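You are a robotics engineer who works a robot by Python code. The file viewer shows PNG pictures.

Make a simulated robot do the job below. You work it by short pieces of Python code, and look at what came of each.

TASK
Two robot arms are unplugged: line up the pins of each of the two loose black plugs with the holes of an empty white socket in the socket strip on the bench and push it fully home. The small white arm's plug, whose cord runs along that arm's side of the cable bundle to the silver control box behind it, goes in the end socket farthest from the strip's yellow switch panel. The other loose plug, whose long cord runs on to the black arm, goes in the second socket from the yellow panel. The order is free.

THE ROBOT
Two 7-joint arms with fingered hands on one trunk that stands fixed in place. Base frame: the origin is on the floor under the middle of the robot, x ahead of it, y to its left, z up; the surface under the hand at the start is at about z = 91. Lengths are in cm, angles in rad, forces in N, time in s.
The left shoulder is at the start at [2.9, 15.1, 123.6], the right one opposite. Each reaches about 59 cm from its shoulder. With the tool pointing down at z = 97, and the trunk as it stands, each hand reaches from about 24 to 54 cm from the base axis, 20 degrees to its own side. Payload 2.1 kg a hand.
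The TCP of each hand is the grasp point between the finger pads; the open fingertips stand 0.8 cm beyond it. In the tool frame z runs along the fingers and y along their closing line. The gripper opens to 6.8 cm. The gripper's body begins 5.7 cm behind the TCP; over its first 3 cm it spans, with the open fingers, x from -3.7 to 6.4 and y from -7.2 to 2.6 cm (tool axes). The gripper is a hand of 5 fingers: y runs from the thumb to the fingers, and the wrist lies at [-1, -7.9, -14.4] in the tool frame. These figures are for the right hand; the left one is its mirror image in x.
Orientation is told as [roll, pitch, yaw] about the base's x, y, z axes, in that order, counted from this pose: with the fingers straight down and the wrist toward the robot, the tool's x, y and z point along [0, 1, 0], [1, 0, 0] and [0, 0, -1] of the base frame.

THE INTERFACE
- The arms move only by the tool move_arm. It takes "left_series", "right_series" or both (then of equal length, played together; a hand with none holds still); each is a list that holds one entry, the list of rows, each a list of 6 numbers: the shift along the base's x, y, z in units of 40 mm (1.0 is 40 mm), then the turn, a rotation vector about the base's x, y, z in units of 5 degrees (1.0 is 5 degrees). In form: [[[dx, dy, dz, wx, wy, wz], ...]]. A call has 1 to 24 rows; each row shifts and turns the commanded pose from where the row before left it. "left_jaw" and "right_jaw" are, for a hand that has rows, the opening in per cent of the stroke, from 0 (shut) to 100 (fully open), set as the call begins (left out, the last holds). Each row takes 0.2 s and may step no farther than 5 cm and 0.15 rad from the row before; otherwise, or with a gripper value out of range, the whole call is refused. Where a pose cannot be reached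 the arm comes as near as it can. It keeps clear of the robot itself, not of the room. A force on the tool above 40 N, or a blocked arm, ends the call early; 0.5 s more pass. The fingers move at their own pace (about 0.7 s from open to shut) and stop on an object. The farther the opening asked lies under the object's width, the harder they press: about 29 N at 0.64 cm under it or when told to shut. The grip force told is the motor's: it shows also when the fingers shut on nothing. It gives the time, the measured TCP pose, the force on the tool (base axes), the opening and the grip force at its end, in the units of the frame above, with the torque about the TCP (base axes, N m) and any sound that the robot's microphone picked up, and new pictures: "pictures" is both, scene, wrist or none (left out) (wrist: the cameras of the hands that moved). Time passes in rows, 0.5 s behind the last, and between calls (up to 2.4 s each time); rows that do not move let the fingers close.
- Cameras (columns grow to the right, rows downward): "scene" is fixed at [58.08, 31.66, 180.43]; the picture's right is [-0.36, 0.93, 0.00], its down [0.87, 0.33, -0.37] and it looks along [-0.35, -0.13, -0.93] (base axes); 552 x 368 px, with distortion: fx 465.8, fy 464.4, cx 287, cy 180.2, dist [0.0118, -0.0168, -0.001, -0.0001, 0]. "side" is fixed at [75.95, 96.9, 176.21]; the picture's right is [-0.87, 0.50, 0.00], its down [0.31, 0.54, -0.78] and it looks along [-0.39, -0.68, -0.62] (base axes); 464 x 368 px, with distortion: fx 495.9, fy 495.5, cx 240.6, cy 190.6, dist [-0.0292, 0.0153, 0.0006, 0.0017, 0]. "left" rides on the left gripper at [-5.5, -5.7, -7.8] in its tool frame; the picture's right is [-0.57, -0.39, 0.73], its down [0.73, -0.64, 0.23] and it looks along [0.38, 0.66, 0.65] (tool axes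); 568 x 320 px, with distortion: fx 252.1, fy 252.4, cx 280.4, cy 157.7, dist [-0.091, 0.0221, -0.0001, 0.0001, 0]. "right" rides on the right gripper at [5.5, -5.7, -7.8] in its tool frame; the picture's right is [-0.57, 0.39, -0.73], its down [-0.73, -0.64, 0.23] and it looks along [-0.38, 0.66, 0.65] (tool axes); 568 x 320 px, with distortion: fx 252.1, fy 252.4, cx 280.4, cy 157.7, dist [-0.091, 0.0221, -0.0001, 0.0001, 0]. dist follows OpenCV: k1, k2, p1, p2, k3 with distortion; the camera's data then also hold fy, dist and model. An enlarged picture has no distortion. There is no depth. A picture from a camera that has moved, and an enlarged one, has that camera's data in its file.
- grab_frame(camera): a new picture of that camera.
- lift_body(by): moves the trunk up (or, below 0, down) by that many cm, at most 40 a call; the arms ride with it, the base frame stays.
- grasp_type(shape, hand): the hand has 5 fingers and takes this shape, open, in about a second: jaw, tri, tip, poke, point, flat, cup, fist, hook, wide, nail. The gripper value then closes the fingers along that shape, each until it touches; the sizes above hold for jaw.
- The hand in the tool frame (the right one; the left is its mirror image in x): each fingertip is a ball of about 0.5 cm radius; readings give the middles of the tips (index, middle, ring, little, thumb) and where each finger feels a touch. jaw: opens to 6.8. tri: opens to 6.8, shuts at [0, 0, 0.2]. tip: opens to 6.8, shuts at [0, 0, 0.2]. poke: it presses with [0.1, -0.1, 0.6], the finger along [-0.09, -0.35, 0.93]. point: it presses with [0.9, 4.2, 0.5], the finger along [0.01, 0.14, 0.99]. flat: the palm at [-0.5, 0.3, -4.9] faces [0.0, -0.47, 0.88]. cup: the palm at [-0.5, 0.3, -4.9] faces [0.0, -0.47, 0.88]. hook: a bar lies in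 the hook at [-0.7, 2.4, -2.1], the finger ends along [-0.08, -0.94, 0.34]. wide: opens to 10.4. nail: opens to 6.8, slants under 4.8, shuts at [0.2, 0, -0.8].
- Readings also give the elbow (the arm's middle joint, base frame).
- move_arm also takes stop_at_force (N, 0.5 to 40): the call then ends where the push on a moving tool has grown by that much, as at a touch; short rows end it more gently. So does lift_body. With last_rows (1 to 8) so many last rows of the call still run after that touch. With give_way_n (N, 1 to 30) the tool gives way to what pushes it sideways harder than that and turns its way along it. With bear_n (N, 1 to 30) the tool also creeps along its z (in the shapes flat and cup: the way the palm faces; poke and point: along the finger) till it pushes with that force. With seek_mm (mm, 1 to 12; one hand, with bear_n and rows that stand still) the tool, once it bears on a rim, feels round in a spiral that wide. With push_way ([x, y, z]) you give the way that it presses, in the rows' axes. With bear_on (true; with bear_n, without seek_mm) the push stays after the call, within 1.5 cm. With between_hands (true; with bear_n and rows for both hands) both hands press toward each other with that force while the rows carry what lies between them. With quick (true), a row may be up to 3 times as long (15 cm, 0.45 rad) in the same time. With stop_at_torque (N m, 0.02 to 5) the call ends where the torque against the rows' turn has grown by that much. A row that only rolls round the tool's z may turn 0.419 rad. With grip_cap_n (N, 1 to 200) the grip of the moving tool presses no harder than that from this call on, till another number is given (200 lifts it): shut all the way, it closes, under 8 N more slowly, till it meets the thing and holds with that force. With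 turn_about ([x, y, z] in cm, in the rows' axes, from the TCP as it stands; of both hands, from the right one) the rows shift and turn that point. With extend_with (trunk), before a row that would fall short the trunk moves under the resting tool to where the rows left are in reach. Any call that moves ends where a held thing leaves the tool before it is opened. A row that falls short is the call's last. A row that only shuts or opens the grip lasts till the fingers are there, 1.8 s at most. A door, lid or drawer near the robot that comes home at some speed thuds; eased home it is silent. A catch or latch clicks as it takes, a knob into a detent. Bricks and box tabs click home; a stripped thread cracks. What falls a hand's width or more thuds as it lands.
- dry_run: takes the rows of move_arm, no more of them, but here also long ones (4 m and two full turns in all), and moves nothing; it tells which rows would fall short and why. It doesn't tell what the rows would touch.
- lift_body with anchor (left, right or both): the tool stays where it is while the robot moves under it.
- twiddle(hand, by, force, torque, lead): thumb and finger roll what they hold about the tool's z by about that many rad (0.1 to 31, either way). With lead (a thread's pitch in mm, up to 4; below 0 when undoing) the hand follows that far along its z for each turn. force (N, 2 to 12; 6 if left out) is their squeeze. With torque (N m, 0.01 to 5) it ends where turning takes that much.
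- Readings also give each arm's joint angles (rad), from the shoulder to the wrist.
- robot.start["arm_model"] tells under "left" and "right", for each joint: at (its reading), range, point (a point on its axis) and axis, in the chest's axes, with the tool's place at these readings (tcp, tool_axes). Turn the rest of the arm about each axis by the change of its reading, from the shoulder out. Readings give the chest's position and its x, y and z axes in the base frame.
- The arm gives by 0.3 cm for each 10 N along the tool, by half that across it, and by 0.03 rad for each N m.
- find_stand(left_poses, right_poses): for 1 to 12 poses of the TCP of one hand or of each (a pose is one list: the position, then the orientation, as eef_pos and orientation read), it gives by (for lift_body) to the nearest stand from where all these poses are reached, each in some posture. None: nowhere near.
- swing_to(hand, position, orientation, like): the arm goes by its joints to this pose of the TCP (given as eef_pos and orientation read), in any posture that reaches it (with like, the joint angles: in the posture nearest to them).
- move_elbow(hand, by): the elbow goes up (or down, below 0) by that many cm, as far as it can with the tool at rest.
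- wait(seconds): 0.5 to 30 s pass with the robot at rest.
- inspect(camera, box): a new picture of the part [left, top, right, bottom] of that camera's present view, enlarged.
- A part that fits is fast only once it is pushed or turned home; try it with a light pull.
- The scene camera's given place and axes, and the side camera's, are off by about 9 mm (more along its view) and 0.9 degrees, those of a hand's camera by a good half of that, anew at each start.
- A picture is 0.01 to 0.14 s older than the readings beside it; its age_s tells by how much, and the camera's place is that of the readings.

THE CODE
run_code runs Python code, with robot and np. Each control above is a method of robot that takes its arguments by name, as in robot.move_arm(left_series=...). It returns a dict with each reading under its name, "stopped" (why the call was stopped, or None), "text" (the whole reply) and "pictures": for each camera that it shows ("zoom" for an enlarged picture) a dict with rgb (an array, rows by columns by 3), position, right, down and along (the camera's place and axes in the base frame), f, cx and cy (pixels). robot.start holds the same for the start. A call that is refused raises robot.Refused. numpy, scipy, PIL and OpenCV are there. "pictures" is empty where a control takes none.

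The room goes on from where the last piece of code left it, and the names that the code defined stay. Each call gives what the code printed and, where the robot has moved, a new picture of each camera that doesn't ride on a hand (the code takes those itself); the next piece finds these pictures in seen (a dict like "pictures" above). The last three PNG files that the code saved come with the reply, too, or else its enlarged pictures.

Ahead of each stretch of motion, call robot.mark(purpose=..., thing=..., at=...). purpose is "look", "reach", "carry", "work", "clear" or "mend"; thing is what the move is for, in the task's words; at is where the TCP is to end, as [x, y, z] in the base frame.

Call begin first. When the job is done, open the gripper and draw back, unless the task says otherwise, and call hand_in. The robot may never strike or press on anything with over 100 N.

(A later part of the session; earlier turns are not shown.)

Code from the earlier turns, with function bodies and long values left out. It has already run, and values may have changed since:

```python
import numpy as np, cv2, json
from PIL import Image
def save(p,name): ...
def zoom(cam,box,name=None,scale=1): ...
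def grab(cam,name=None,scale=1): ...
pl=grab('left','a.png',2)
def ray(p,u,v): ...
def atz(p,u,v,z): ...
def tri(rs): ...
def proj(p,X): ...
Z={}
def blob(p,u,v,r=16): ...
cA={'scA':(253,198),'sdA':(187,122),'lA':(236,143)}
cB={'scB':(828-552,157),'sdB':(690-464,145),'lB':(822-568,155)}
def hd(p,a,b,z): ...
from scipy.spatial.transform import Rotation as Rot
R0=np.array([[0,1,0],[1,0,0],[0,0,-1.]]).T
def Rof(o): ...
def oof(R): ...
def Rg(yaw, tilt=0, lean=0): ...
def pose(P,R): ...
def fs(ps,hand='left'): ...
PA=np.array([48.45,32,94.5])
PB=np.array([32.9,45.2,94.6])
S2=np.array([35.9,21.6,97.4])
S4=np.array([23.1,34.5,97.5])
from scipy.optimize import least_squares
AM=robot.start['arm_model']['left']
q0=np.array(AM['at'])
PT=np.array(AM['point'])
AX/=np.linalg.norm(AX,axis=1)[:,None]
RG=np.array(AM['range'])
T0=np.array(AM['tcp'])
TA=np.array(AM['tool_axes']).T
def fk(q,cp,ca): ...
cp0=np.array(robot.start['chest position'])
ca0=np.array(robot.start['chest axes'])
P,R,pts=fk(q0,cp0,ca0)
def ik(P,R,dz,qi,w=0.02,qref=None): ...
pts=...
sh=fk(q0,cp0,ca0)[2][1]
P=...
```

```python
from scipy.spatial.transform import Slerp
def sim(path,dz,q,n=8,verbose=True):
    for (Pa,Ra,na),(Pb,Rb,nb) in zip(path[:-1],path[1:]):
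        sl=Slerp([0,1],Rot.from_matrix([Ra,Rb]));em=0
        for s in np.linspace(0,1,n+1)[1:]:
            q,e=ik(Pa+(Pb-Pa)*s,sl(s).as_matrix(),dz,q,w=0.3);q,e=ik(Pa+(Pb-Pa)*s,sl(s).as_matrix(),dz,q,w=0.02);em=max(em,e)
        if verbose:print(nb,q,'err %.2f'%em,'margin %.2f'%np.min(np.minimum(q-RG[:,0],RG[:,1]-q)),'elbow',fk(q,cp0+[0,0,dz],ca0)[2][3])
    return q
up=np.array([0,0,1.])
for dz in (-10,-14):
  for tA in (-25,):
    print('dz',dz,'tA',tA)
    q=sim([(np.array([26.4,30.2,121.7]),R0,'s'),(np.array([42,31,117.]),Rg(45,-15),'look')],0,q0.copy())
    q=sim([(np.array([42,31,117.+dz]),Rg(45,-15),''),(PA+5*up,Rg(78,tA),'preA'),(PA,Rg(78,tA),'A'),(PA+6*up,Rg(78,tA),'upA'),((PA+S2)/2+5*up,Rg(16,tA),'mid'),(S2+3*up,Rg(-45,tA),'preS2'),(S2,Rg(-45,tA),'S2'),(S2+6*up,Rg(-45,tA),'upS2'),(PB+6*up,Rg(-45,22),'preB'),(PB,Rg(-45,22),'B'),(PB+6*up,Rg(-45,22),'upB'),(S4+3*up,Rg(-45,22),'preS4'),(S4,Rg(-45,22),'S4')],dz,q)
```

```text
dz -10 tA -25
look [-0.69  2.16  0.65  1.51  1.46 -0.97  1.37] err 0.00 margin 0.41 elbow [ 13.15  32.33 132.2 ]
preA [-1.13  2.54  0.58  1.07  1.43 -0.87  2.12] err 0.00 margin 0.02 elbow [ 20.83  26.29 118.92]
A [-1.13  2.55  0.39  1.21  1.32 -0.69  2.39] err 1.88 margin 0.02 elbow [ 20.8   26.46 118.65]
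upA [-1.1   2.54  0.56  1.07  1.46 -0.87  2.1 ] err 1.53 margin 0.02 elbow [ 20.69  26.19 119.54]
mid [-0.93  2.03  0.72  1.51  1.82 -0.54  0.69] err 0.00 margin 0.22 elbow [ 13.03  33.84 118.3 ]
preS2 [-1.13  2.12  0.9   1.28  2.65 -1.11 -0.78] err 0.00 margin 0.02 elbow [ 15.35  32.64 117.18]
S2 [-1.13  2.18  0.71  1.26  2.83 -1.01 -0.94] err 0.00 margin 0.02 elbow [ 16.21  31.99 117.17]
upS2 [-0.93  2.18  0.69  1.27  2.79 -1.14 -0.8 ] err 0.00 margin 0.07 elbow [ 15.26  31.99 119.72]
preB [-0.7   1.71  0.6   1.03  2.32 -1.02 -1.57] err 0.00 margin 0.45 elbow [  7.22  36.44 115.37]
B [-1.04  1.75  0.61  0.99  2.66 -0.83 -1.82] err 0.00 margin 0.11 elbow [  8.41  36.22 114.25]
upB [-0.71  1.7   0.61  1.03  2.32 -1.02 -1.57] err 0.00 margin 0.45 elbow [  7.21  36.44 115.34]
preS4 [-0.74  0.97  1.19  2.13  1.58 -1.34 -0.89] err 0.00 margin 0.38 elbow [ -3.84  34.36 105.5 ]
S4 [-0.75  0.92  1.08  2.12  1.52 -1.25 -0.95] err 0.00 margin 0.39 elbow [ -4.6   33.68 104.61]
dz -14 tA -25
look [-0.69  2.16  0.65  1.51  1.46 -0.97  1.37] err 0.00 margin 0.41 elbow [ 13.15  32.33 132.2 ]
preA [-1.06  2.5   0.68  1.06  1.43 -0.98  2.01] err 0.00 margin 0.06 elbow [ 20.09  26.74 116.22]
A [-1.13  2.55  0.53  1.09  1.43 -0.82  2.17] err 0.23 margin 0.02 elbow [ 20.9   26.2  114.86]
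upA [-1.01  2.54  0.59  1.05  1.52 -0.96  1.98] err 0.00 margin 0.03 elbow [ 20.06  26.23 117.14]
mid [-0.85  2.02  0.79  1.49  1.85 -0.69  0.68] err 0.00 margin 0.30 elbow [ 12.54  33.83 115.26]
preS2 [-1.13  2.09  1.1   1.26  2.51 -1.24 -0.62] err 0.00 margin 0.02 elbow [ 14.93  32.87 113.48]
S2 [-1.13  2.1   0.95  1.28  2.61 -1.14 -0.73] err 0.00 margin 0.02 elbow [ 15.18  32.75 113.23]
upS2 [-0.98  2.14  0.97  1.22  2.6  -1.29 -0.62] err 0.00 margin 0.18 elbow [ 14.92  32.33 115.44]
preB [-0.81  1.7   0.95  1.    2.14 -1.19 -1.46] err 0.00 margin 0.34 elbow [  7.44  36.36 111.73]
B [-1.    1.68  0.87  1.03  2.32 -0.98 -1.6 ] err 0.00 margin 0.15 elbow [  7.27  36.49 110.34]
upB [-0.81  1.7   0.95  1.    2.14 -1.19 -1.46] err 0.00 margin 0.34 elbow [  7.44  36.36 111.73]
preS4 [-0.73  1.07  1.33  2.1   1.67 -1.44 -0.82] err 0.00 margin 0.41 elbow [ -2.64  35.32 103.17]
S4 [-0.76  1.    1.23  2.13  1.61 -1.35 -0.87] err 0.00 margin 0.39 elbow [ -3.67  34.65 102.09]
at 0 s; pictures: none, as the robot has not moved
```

```python
rng=np.random.default_rng(0)
def allsol(P,R,dz,n=40):
    out=[]
    for i in range(n):
        qi=RG[:,0]+(RG[:,1]-RG[:,0])*rng.uniform(.1,.9,7)
        q,e=ik(P,R,dz,qi,w=0.01)
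        if e<0.1: out.append((np.min(np.minimum(q-RG[:,0],RG[:,1]-q)),q,fk(q,cp0+[0,0,dz],ca0)[2][3]))
    out.sort(key=lambda a:-a[0]);return out
for nm,P,R in [('A',PA,Rg(78,-25)),('S2',S2,Rg(-45,-25)),('B',PB,Rg(-45,22)),('S4',S4,Rg(-45,22))]:
    print(nm)
    for m,q,e in allsol(P,R,-14,30)[:9]: print('  %.2f'%m,q,e)
```

```text
A
  0.74 [ 1.67  0.78 -1.82  1.06  0.96 -1.14  2.  ] [ 20.05  28.55 109.97]
  0.63 [ 1.23  0.71 -0.92  1.06  0.46 -1.38  1.72] [ 19.93  27.69 104.39]
  0.63 [ 1.62  0.78 -1.71  1.06 -2.24  1.18 -1.16] [ 19.98  28.64 109.32]
  0.61 [ 1.02  0.24  0.15  1.06 -0.39 -1.4   1.17] [21.72 20.46 99.89]
  0.57 [ 1.1   0.59 -0.55  1.06  0.21 -1.43  1.56] [ 20.26  26.05 102.2 ]
  0.57 [ 1.07  0.56 -0.47  1.06  0.14 -1.44  1.52] [ 20.37  25.55 101.75]
  0.33 [ 1.17 -0.07  0.76  1.06 -0.9  -1.18  0.87] [ 23.34  15.28 101.86]
  0.31 [ 1.32  0.75 -1.13  1.06 -2.56  1.33 -1.34] [ 19.86  28.24 105.68]
  0.28 [ 1.05  0.13  0.35  1.06  2.58  1.34 -2.08] [ 22.26  18.64 100.11]
S2
  0.65 [ 1.41  1.08 -1.24  1.28  2.12 -1.36 -0.5 ] [ 15.05  33.14 107.91]
  0.61 [ 1.59  1.1  -1.52  1.28  2.26 -1.29 -0.55] [ 14.95  33.28 109.46]
  0.52 [ 1.18  1.01 -0.85  1.28  1.93 -1.49 -0.43] [ 15.4   32.53 105.61]
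  0.49 [ 1.14  1.   -0.78  1.28  1.9  -1.52 -0.42] [ 15.51  32.34 105.16]
  0.48 [ 1.78  1.09 -1.82  1.28 -0.74  1.22  2.52] [ 14.97  33.2  111.07]
  0.37 [ 2.01  1.04 -2.19  1.28 -0.53  1.14  2.41] [ 15.18  32.75 113.25]
  0.37 [ 1.45  1.09 -1.31  1.28 -0.98  1.34  2.63] [ 15.01  33.19 108.31]
  0.35 [ 1.01  0.89 -0.49  1.28  1.72 -1.65 -0.39] [ 16.13  31.21 103.16]
  0.34 [ 1.34  1.07 -1.13  1.28 -1.07  1.39  2.66] [ 15.12  33.03 107.31]
B
  0.97 [ 1.46  1.48 -1.46  1.03 -0.98  1.03  1.6 ] [  7.15  36.53 109.17]
  0.97 [ 1.44  1.48 -1.44  1.03 -0.98  1.04  1.6 ] [  7.15  36.53 109.14]
  0.96 [ 1.29  1.48 -1.27  1.03 -1.01  1.05  1.61] [  7.14  36.52 108.9 ]
  0.91 [ 0.9   1.46 -0.79  1.03 -1.11  1.09  1.63] [  7.16  36.48 108.11]
  0.79 [ 0.55  1.35 -0.22  1.03 -1.35  1.21  1.68] [  7.51  36.18 106.11]
  0.75 [ 1.19  1.48 -1.15  1.03  2.11 -1.06 -1.53] [  7.14  36.52 108.74]
  0.73 [ 0.51  1.29 -0.08  1.03  1.68 -1.28 -1.45] [  7.83  35.93 105.18]
  0.71 [ 1.43  1.48 -1.43  1.03  2.16 -1.04 -1.54] [  7.15  36.53 109.12]
  0.69 [ 1.5   1.48 -1.51  1.03  2.17 -1.03 -1.55] [  7.15  36.53 109.23]
S4
  0.39 [-0.56  0.96  1.15  2.13 -1.59  1.48  2.27] [ -2.47  34.16 100.14]
  0.39 [-0.49  0.94  1.12  2.13 -1.61  1.52  2.27] [-1.96 33.94 99.46]
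  0.39 [2.42 0.2  1.92 2.13 1.54 1.36 0.02] [ 17.82  21.64 124.12]
  0.39 [2.52 0.24 1.97 2.13 1.48 1.25 0.03] [ 16.23  22.39 125.27]
  0.39 [ 0.95  2.18 -1.16  2.13  2.22 -0.59 -1.19] [ -5.    34.24 116.85]
  0.39 [ 0.96  2.18 -1.16  2.13  2.2  -0.6  -1.18] [ -5.05  34.28 116.69]
  0.39 [ 1.11  2.14 -1.23  2.13  2.09 -0.68 -1.1 ] [ -5.49  34.64 115.02]
  0.39 [ 1.19  2.13 -1.27  2.13  2.04 -0.72 -1.06] [ -5.65  34.79 114.16]
  0.39 [ 1.28  2.12 -1.31  2.13  1.99 -0.76 -1.03] [ -5.79  34.93 113.2 ]
at 0 s; pictures: none, as the robot has not moved
```

```python
def rows_between(Pa,Ra,Pb,Rb,n):
    rv=Rot.from_matrix(Rb@Ra.T).as_rotvec()
    return [[float(x) for x in np.r_[(Pb-Pa)/4/n,np.degrees(rv)/5/n]] for _ in range(n)]
def rows_path(poses):
    out=[]
    for (Pa,Ra),(Pb,Rb) in zip(poses[:-1],poses[1:]): out+=rows_between(np.array(Pa,float),Ra,np.array(Pb,float),Rb,1)
    return out
Ps=np.array(robot.start['left_eef_pos']);Rs=Rof(robot.start['left_orientation'])
d=14*up
path=[(Ps,Rs),(np.array([42,31,119.]),Rg(45,-15)),(PA+6*up+d,Rg(78,-25)),(PA+d,Rg(78,-25)),(PA+6*up+d,Rg(78,-25)),((PA+S2)/2+6*up+d,Rg(16,-25)),(S2+4*up+d,Rg(-45,-25)),(S2+d,Rg(-45,-25)),(S2+7*up+d,Rg(-45,-25)),(PB+7*up+d,Rg(-45,22)),(PB+d,Rg(-45,22)),(PB+6*up+d,Rg(-45,22)),(S4+4*up+d,Rg(-45,22)),(S4+d,Rg(-45,22))]
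r=robot.dry_run(left_series=[rows_path(path)]);print(r['text']);print(r.keys())
```

```text
every row is in reach
left fingertips at the last pose, as now bent (base frame): [[25.3, 31.5, 111.2], [26.2, 32.2, 111.6], [26.8, 32.8, 112.2], [27.0, 33.3, 113.7], [20.1, 37.2, 111.5]]
dict_keys(['stopped', 'text', 'every row is in reach', 'left fingertips at the last pose, as now bent (base frame)', 'pictures'])
at 0 s; pictures: scene, side
```

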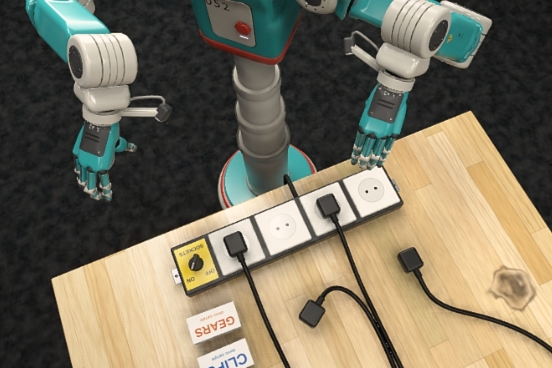

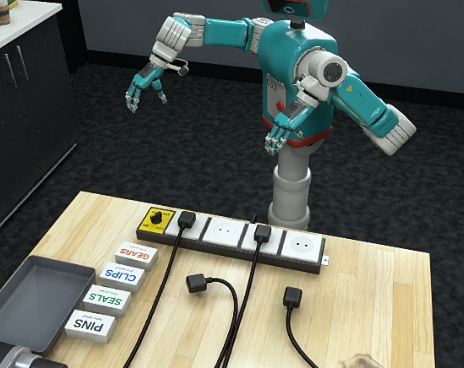

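```python
st0=robot.start
L0=pl
for nm,(u,v) in {'whitearm':(40,190),'whitejoint':(65,178),'blackarm':(70,150),'silver':(115,150),'cobotbox':(190,290),'cordA':(252,178),'cord3':(225,191),'cordB':(217,266),'conveyorbox':(240,120)}.items():
    o,dd=ray(L0,u,v);print(nm,'az %.0f el %.0f'%(np.degrees(np.arctan2(dd[1],dd[0])),np.degrees(np.arcsin(dd[2]))),atz(L0,u,v,92))
CAMP=np.array([-5.5,-5.7,-7.8])
Rc0=Rs.T@np.stack([L0['right'],L0['down'],L0['along']],1);Cp0=Rs.T@(L0['position']-Ps);print(Rc0.T,Cp0)
def camat(P,R):
    M=R@Rc0;p=dict(L0);p.update(position=P+R@Cp0,right=M[:,0],down=M[:,1],along=M[:,2]);return p
far=np.array([[60,55,92],[70,65,92],[80,75,92],[95,80,92],[110,100,92],[50,70,92],[65,85,92],[60,80,110],[80,100,100]])
for P,y,t in [((38,31,120),35,-10),((42,31,119),45,-15),((44,31,119),55,-18),((46,32,117),65,-21)]:
    print(P,y,t,proj(camat(np.array(P,float),Rg(y,t)),far).round().tolist())
Z['sc_rh']=zoom('scene',[55,140,147,202]);Z['sc_lh']=zoom('scene',[325,118,417,180])
Z['sd_rh']=zoom('side',[108,58,186,120]);Z['sd_lh']=zoom('side',[245,100,323,162])
Z['l1']=zoom('left',[385,25,505,93]);Z['l3']=zoom('left',[385,160,505,228]);Z['r1']=zoom('right',[0,95,135,205])
Z['sc1']=zoom('scene',[170,222,262,284]);Z['sc3']=zoom('scene',[283,175,375,237]);Z['sd1']=zoom('side',[132,190,210,252]);Z['sd3']=zoom('side',[222,207,300,269])
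Image.fromarray(np.hstack([Z['sc_rh']['rgb'],Z['sc_lh']['rgb']])).save('a.png')
Image.fromarray(np.hstack([Z['sd_rh']['rgb'],Z['sd_lh']['rgb']])).save('b.png')
Image.fromarray(np.hstack([Z['l1']['rgb'],Z['l3']['rgb']])).save('c.png')
```

```text
whitearm az 48 el 3 [-499.5 -544.    92. ]
whitejoint az 45 el -0 [8371.39 8353.37   92.  ]
blackarm az 40 el 0 [-6879.63 -5739.12    92.  ]
silver az 38 el -7 [267.98 218.52  92.  ]
cobotbox az 65 el -25 [54.77 98.43 92.  ]
cordA az 37 el -35 [62.6  56.85 92.  ]
cord3 az 42 el -30 [68.64 68.23 92.  ]
cordB az 60 el -30 [52.67 81.15 92.  ]
conveyorbox az 24 el -29 [82.66 51.87 92.  ]
[[-0.56 -0.39  0.73]
 [ 0.73 -0.64  0.23]
 [ 0.38  0.66  0.64]] [-5.55 -5.86 -7.7 ]
(38, 31, 120) 35 -10 [[283.0, 141.0], [254.0, 115.0], [234.0, 96.0], [231.0, 65.0], [204.0, 57.0], [229.0, 194.0], [204.0, 150.0], [147.0, 135.0], [167.0, 110.0]]
(42, 31, 119) 45 -15 [[284.0, 143.0], [261.0, 107.0], [244.0, 82.0], [247.0, 47.0], [222.0, 33.0], [220.0, 185.0], [204.0, 132.0], [146.0, 110.0], [173.0, 82.0]]
(44, 31, 119) 55 -18 [[294.0, 138.0], [277.0, 96.0], [264.0, 66.0], [273.0, 29.0], [251.0, 9.0], [224.0, 168.0], [216.0, 110.0], [161.0, 83.0], [194.0, 55.0]]
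(46, 32, 117) 65 -21 [[303.0, 131.0], [293.0, 84.0], [287.0, 49.0], [303.0, 10.0], [283.0, -15.0], [227.0, 150.0], [230.0, 88.0], [175.0, 52.0], [216.0, 26.0]]
at 0 s; pictures: a.png, b.png, c.png
```

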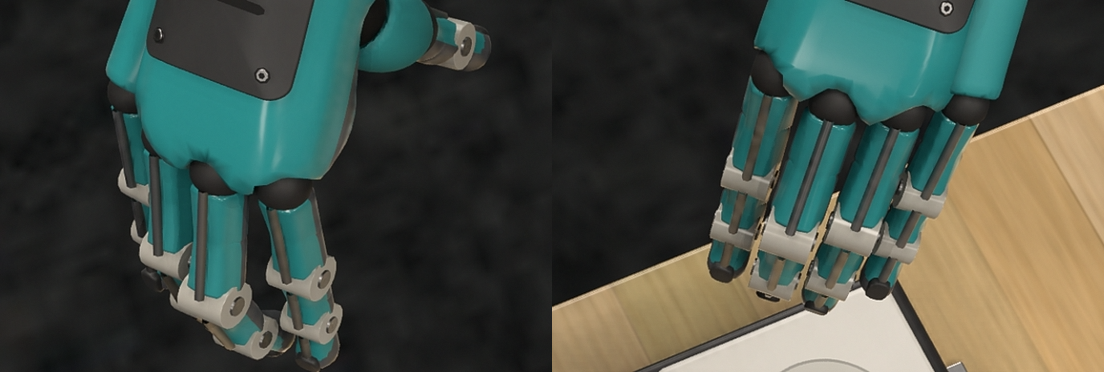

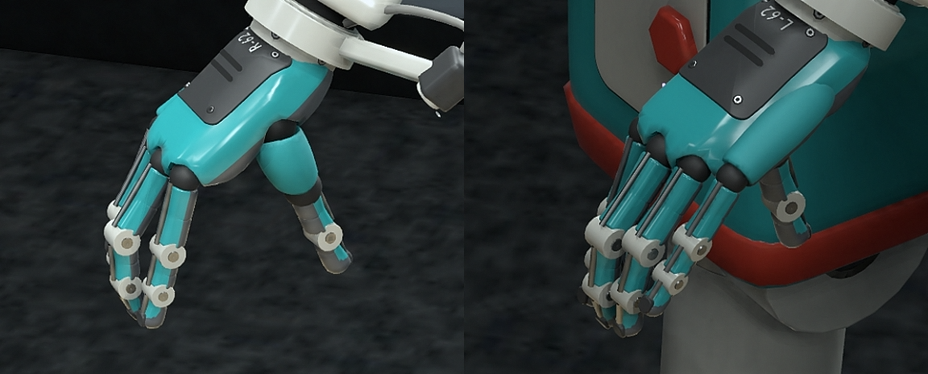

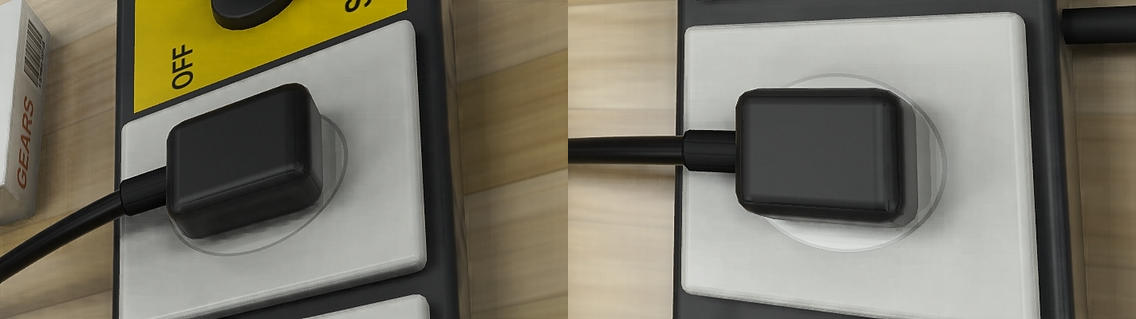

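```python
LOG=[];CUR={'P':Ps.copy(),'R':Rs.copy()}
def upd(r,show=True):
    LOG.append(r);CUR['P']=np.array(r['left_eef_pos'],float);CUR['R']=Rof(r['left_orientation']);CUR['r']=r
    if show:
        print('\n'.join(l for l in r['text'].split('\n') if not l.startswith('right_')))
    return r
def smooth(Pa,Ra,Pb,Rb,vmax=3.0,wmax=0.13,nmin=3):
    rv=Rot.from_matrix(Rb@Ra.T).as_rotvec();D=np.array(Pb,float)-Pa
    n=nmin
    while True:
        w=np.minimum(1,np.minimum(np.arange(n)+1,n-np.arange(n))/2.5);w=w/w.sum()
        if w.max()*np.linalg.norm(D)<=vmax and w.max()*np.linalg.norm(rv)<=wmax:break
        n+=1
    return [[float(x) for x in np.r_[D*k/4,np.degrees(rv)*k/5]] for k in w]
def goto(P,R,vmax=3.0,wmax=0.13,nmin=3,**kw):
    rows=smooth(CUR['P'],CUR['R'],P,R,vmax,wmax,nmin)
    return upd(robot.move_arm(left_series=[rows],**kw))
robot.mark(purpose='reach',thing="the black arm's loose plug",at=[48.5,32.0,94.8])
upd(robot.grasp_type(shape='tri',hand='left'),False)
r=goto([44,31,119.],Rg(55,-18),left_jaw=85)
L1=grab('left','a.png',2);L1['P']=CUR['P'].copy();L1['R']=CUR['R'].copy()
```

```text
t: 3.5
left_eef_pos: [43.9, 31.01, 118.86]
left_orientation: [-0.309, -0.001, 0.96]
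left_wrist_force: [-0.1, 0.6, 0.0]
left_ft_torque: [0.0, -0.01, -0.02]
left_gripper_width: 5.83
left_grip_force: 0.0
left_shape: tri
left_fingertips: [[-0.5, 3.31, 0.28], [0.65, 3.32, 0.38], [1.69, -0.56, -3.6], [2.42, -0.5, -4.13], [-0.01, -3.37, 0.23]]
left_joint angles: [-0.672, 2.279, 0.616, 1.431, 1.504, -1.018, 1.553]
left_elbow: [14.51, 30.82, 133.88]
left joints allow a turn about the tool's z of: [1.745, -0.698]
trunk travel left (down, up): [-47.5, 42.9]
chest position: [1.35, 0.15, 123.58]
chest axes: [[0.9991, -0.0001, -0.0436], [0.0, 1.0, -0.0016], [0.0436, 0.0016, 0.999]]
at 4 s; pictures: scene, side, a.png
```

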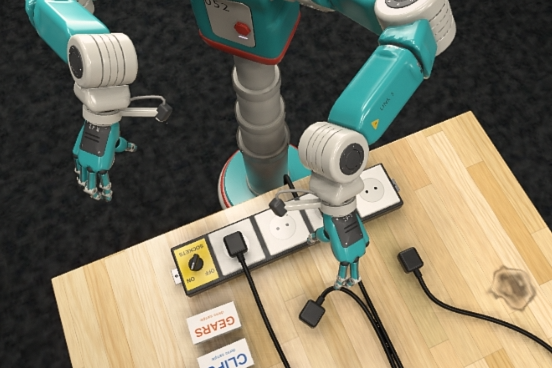

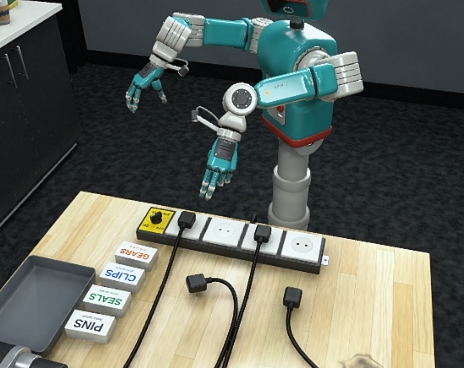

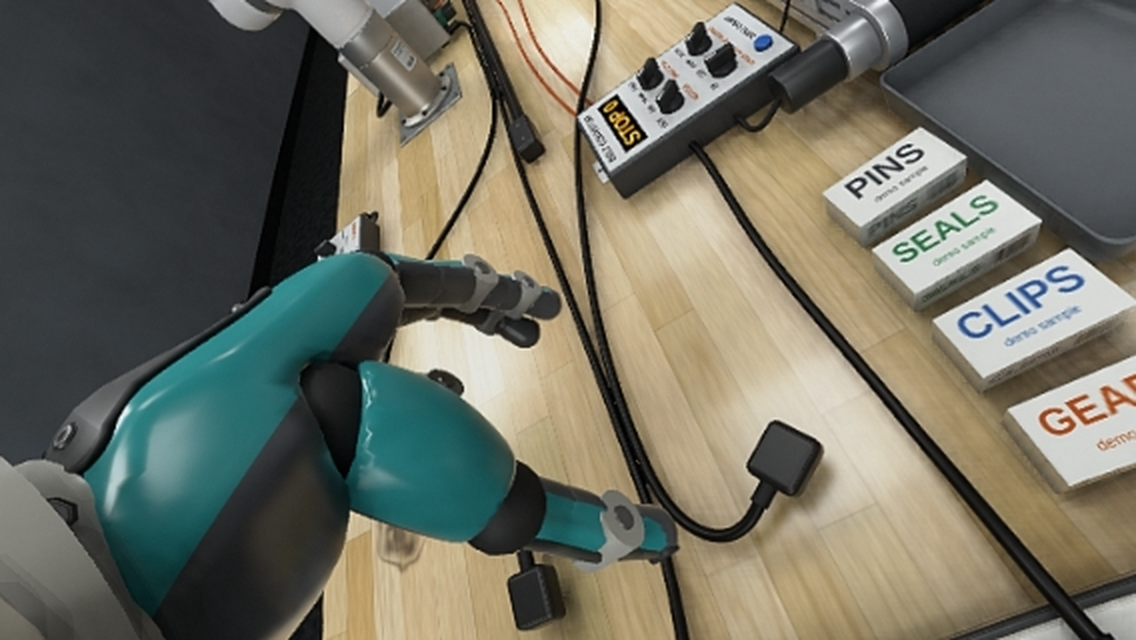

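```python
p=zoom('left',[170,0,330,110],'a.png',2)
p=zoom('left',[250,130,420,290],'b.png',2)
Z['lA1']=zoom('left',[345,203,439,256],'c.png',2)
Z['lB1']=zoom('left',[222,267,316,320])
```

```text
at 4 s; pictures: a.png, b.png, c.png
```

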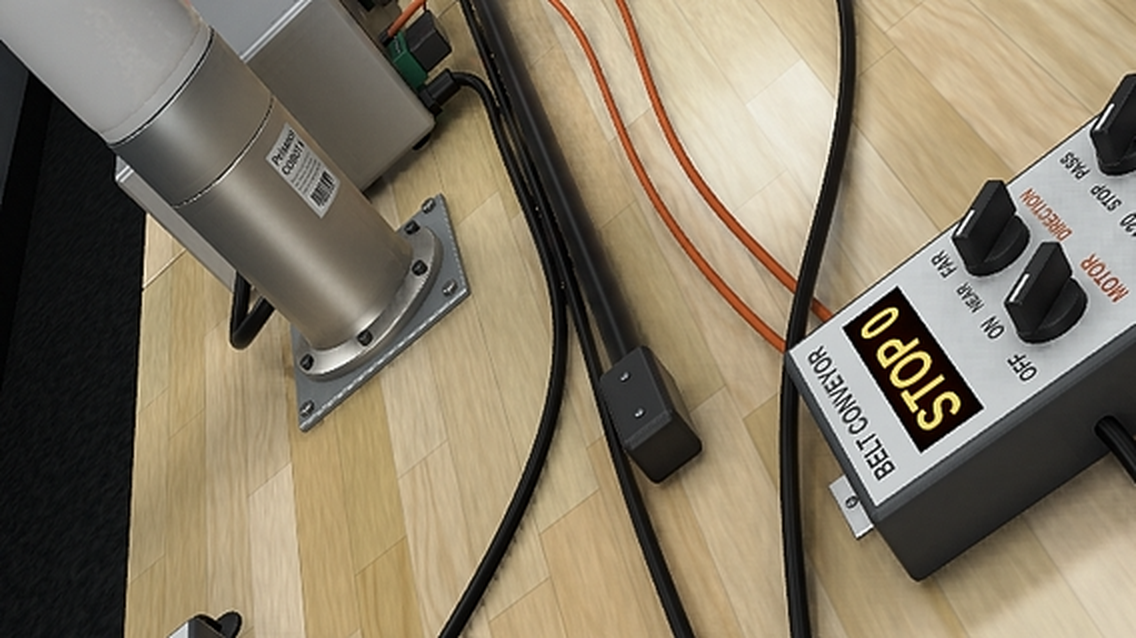

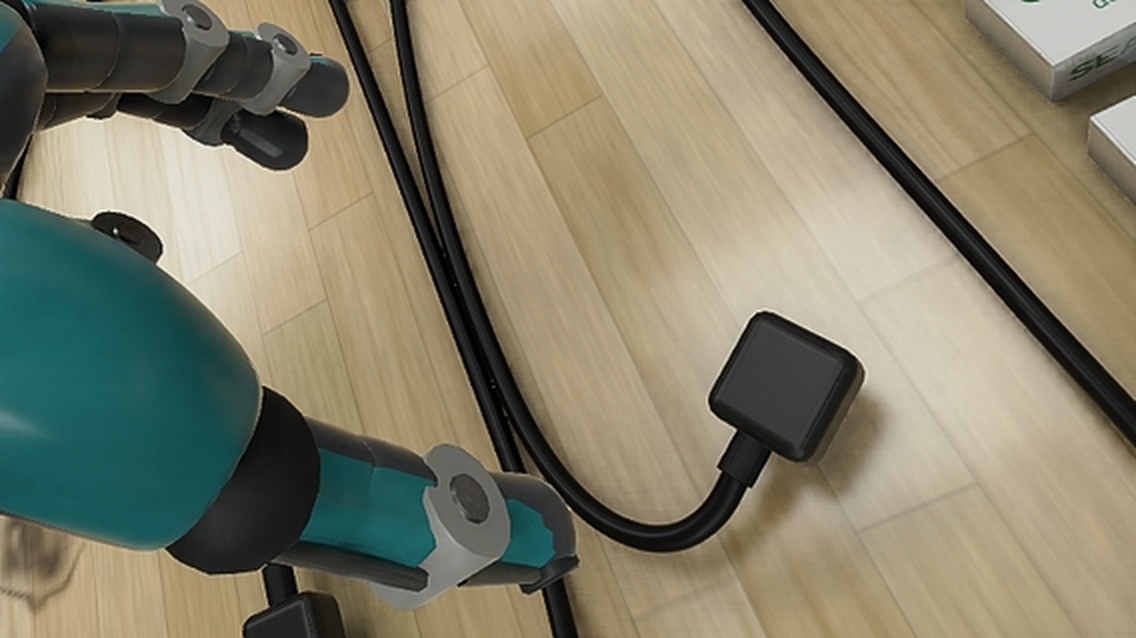

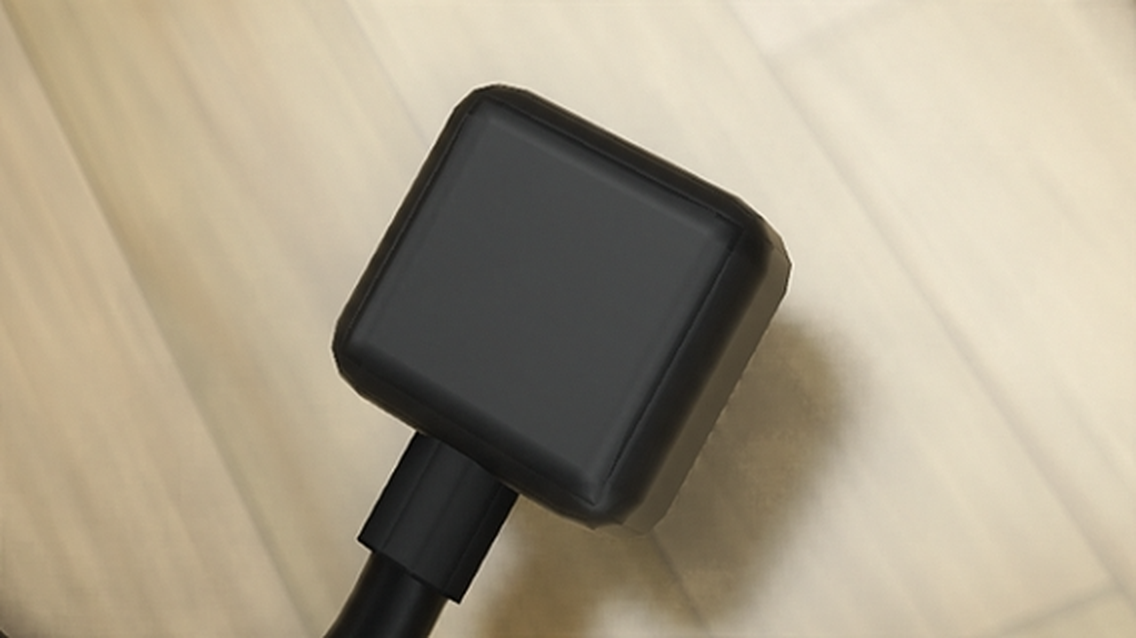

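```python
qc=np.array(CUR['r']['left_joint angles'])
def best(P,R,dz,qi):
    cp=cp0+[0,0,dz];mid=RG.mean(1);half=(RG[:,1]-RG[:,0])/2
    def f(q):
        p,r,_=fk(q,cp,ca0)
        m=half-np.abs(q-mid)
        return np.r_[5*(p-P),100*Rot.from_matrix(r@R.T).as_rotvec(),0.3*np.exp(-3*m)]
    s=least_squares(f,qi,bounds=(RG[:,0],RG[:,1]));q=s.x
    return q,np.linalg.norm(s.fun[:6])/5,np.min(half-np.abs(q-mid)),fk(q,cp,ca0)[2][3]
for dz in (-14,-17,-20,-23):
    print('dz',dz);q=qc.copy()
    for nm,P,R in [('A',PA,Rg(78,-25)),('mid',(PA+S2)/2+5*up,Rg(16,-25)),('S2',S2,Rg(-45,-25)),('B',PB,Rg(-45,22)),('S4',S4,Rg(-45,22))]:
        q,e,m,el=best(P,R,dz,q);print('  ',nm,q,'err %.2f margin %.2f'%(e,m),el)
```

```text
dz -14
   A [-1.15  2.55  0.55  1.06  1.43 -0.83  2.15] err 0.00 margin 0.00 [ 21.06  26.08 114.55]
   mid [-0.71  2.11  0.54  1.49  2.03 -0.58  0.61] err 0.00 margin 0.45 [ 12.71  33.05 117.17]
   S2 [-1.06  2.14  0.81  1.28  2.7  -1.11 -0.79] err 0.00 margin 0.10 [ 15.33  32.44 114.11]
   B [-0.72  1.73  0.48  1.03  2.46 -0.93 -1.66] err 0.00 margin 0.41 [  7.49  36.39 111.33]
   S4 [-0.56  0.95  1.15  2.13  1.55 -1.48 -0.87] err 0.00 margin 0.39 [ -2.45  34.15 100.11]
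dz -17
   A [-1.1   2.51  0.66  1.07  1.41 -0.94  2.06] err 0.00 margin 0.05 [ 20.39  26.7  112.47]
   mid [-0.67  2.11  0.62  1.45  2.03 -0.7   0.61] err 0.00 margin 0.46 [ 12.41  33.   114.66]
   S2 [-1.    2.13  0.87  1.26  2.66 -1.19 -0.71] err 0.00 margin 0.15 [ 15.    32.44 111.92]
   B [-0.59  1.73  0.49  1.03  2.34 -1.03 -1.56] err 0.00 margin 0.52 [  7.24  36.38 108.96]
   S4 [-0.58  1.05  1.24  2.1   1.62 -1.53 -0.81] err 0.00 margin 0.41 [-1.71 35.1  98.88]
dz -20
   A [-1.05  2.49  0.73  1.05  1.42 -1.02  1.98] err 0.00 margin 0.08 [ 19.94  26.9  110.34]
   mid [-0.65  2.12  0.71  1.39  2.03 -0.83  0.59] err 0.00 margin 0.45 [ 12.41  32.75 112.2 ]
   S2 [-0.96  2.14  0.93  1.22  2.62 -1.28 -0.63] err 0.00 margin 0.20 [ 14.92  32.25 109.68]
   B [-0.53  1.75  0.54  1.    2.28 -1.13 -1.5 ] err 0.00 margin 0.58 [  7.39  36.23 106.81]
   S4 [ 1.74  2.01 -1.29  2.06  1.9  -1.24 -0.84] err 0.00 margin 0.45 [ -4.36  35.8  103.34]
dz -23
   A [-1.02  2.49  0.82  1.    1.42 -1.11  1.88] err 0.00 margin 0.08 [ 19.7   26.82 108.04]
   mid [-0.65  2.15  0.81  1.31  2.04 -0.95  0.58] err 0.00 margin 0.42 [ 12.68  32.29 109.81]
   S2 [-0.93  2.17  1.01  1.16  2.6  -1.38 -0.57] err 0.00 margin 0.22 [ 15.08  31.84 107.44]
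   B [-0.52  1.8   0.62  0.93  2.25 -1.23 -1.47] err 0.00 margin 0.61 [  7.89  35.92 104.9 ]
   S4 [ 1.62  1.97 -1.07  2.    1.96 -1.31 -0.81] err 0.00 margin 0.51 [ -3.61  36.01 101.72]
at 4 s; pictures: none, as the robot has not moved
```

```python
for dz in (-16,-19):
  for tA in (-28,-31,-34):
    print('dz',dz,'tilt',tA);q=qc.copy()
    for nm,P,R in [('A',PA,Rg(78,tA)),('mid',(PA+S2)/2+5*up,Rg(16,tA)),('S2',S2,Rg(-45,tA))]:
        q,e,m,el=best(P,R,dz,q);print('  ',nm,q,'err %.2f margin %.2f'%(e,m),el)
Image.fromarray(np.hstack([Z['sc1']['rgb'],Z['sc3']['rgb']])).save('a.png')
Image.fromarray(np.hstack([Z['sd1']['rgb'],Z['sd3']['rgb']])).save('b.png')
Image.fromarray(np.hstack([Z['r1']['rgb'],Z['lB1']['rgb']])).save('c.png')
```

```text
dz -16 tilt -28
   A [-1.1   2.49  0.61  1.13  1.34 -0.87  2.19] err 0.00 margin 0.05 [ 20.16  27.09 113.36]
   mid [-0.68  2.09  0.58  1.46  2.09 -0.64  0.56] err 0.00 margin 0.47 [ 12.28  33.27 115.22]
   S2 [-1.06  2.15  0.87  1.21  2.71 -1.22 -0.74] err 0.00 margin 0.09 [ 15.55  32.22 112.31]
dz -16 tilt -31
   A [-1.08  2.47  0.59  1.19  1.27 -0.83  2.29] err 0.00 margin 0.07 [ 19.78  27.55 113.52]
   mid [-0.69  2.07  0.58  1.46  2.16 -0.62  0.51] err 0.00 margin 0.46 [ 12.09  33.5  114.87]
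   S2 [-1.1   2.17  0.9   1.15  2.75 -1.27 -0.75] err 0.00 margin 0.05 [ 16.03  31.95 111.93]
dz -16 tilt -34
   A [-1.06  2.44  0.57  1.24  1.19 -0.8   2.39] err 0.00 margin 0.09 [ 19.43  27.97 113.61]
   mid [-0.7   2.05  0.59  1.45  2.23 -0.6   0.47] err 0.00 margin 0.45 [ 11.91  33.75 114.46]
   S2 [-1.14  2.19  0.92  1.09  2.79 -1.32 -0.75] err 0.00 margin 0.01 [ 16.52  31.66 111.53]
dz -19 tilt -28
   A [-1.04  2.47  0.68  1.13  1.36 -0.95  2.09] err 0.00 margin 0.10 [ 19.59  27.42 111.28]
   mid [-0.66  2.1   0.67  1.41  2.09 -0.76  0.57] err 0.00 margin 0.47 [ 12.17  33.09 112.76]
   S2 [-1.01  2.15  0.93  1.18  2.67 -1.3  -0.66] err 0.00 margin 0.14 [ 15.39  32.1  110.11]
dz -19 tilt -31
   A [-1.02  2.44  0.66  1.19  1.3  -0.91  2.19] err 0.00 margin 0.13 [ 19.15  27.92 111.44]
   mid [-0.66  2.08  0.66  1.41  2.14 -0.74  0.53] err 0.00 margin 0.49 [ 11.97  33.32 112.45]
   S2 [-1.05  2.17  0.96  1.12  2.71 -1.35 -0.67] err 0.00 margin 0.10 [ 15.86  31.85 109.76]
dz -19 tilt -34
   A [-1.    2.42  0.64  1.24  1.24 -0.88  2.28] err 0.00 margin 0.15 [ 18.74  28.37 111.54]
   mid [-0.67  2.06  0.67  1.4   2.2  -0.72  0.5 ] err 0.00 margin 0.48 [ 11.8   33.56 112.08]
   S2 [-1.09  2.19  0.98  1.06  2.75 -1.4  -0.67] err 0.00 margin 0.06 [ 16.35  31.57 109.39]
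at 4 s; pictures: a.png, b.png, c.png
```

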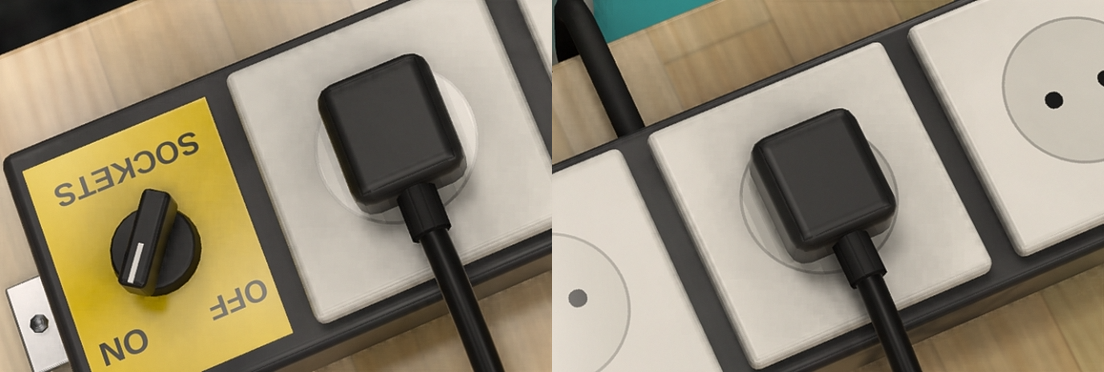

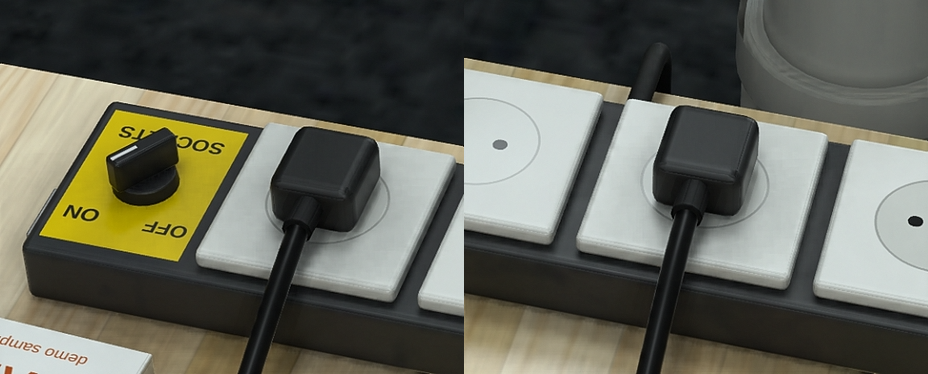

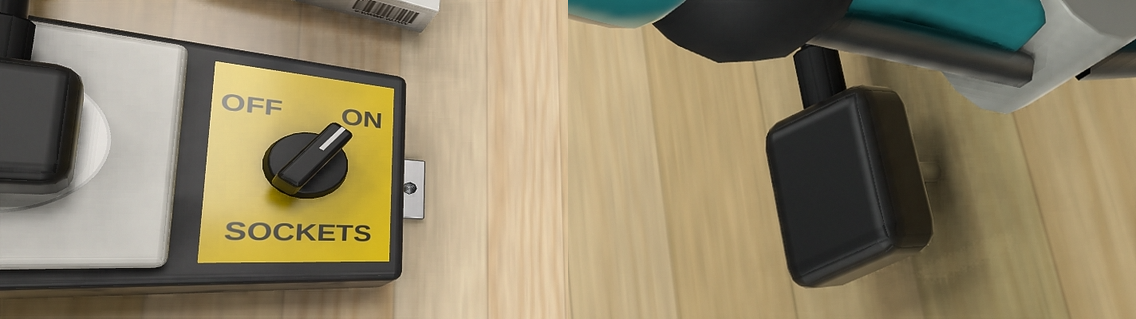

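```python
print(L1['R'].T@(L1['position']-L1['P']), (L1['R'].T@np.stack([L1['right'],L1['down'],L1['along']],1)).T)
def tips(r,h):
    return np.array(r[h+'_eef_pos'])+np.array(r[h+'_fingertips'])@Rof(r[h+'_orientation']).T
def overlay_tips(p,T,s=2,rad=0.5):
    im=cv2.resize(p['rgb'],None,fx=s,fy=s,interpolation=cv2.INTER_CUBIC)
    for X in T:
        u,v=proj(p,X)[0];dd=(X-p['position'])@p['along']
        cv2.circle(im,(int((u+.5)*s),int((v+.5)*s)),int(rad*p['f']/dd*s),(255,0,0),1)
    return im
r1=CUR['r']
Z['sc_lh1']=zoom('scene',[290,228,382,290+4]);Z['sd_lh1']=zoom('side',[175,145,253,207])
Z['l_f1']=zoom('left',[200,110,380,300])
a=np.hstack([overlay_tips(Z['sd_rh'],tips(st0,'right'),1.5),overlay_tips(Z['sd_lh1'],tips(r1,'left'),1.5)])
Image.fromarray(a).save('a.png')
Image.fromarray(overlay_tips(Z['sc_lh1'],tips(r1,'left'),2)).save('b.png')
Image.fromarray(overlay_tips(Z['l_f1'],tips(r1,'left'),2)).save('c.png')
for k in ['sd_rh','sd_lh1','sc_lh1','l_f1']:print(k,Z[k]['rgb'].shape)
```

```text
[-5.54 -5.77 -7.87] [[-0.57 -0.39  0.73]
 [ 0.73 -0.64  0.23]
 [ 0.38  0.66  0.65]]
sd_rh (374, 464, 3)
sd_lh1 (374, 464, 3)
sc_lh1 (372, 552, 3)
l_f1 (319, 568, 3)
at 4 s; pictures: a.png, b.png, c.png
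```

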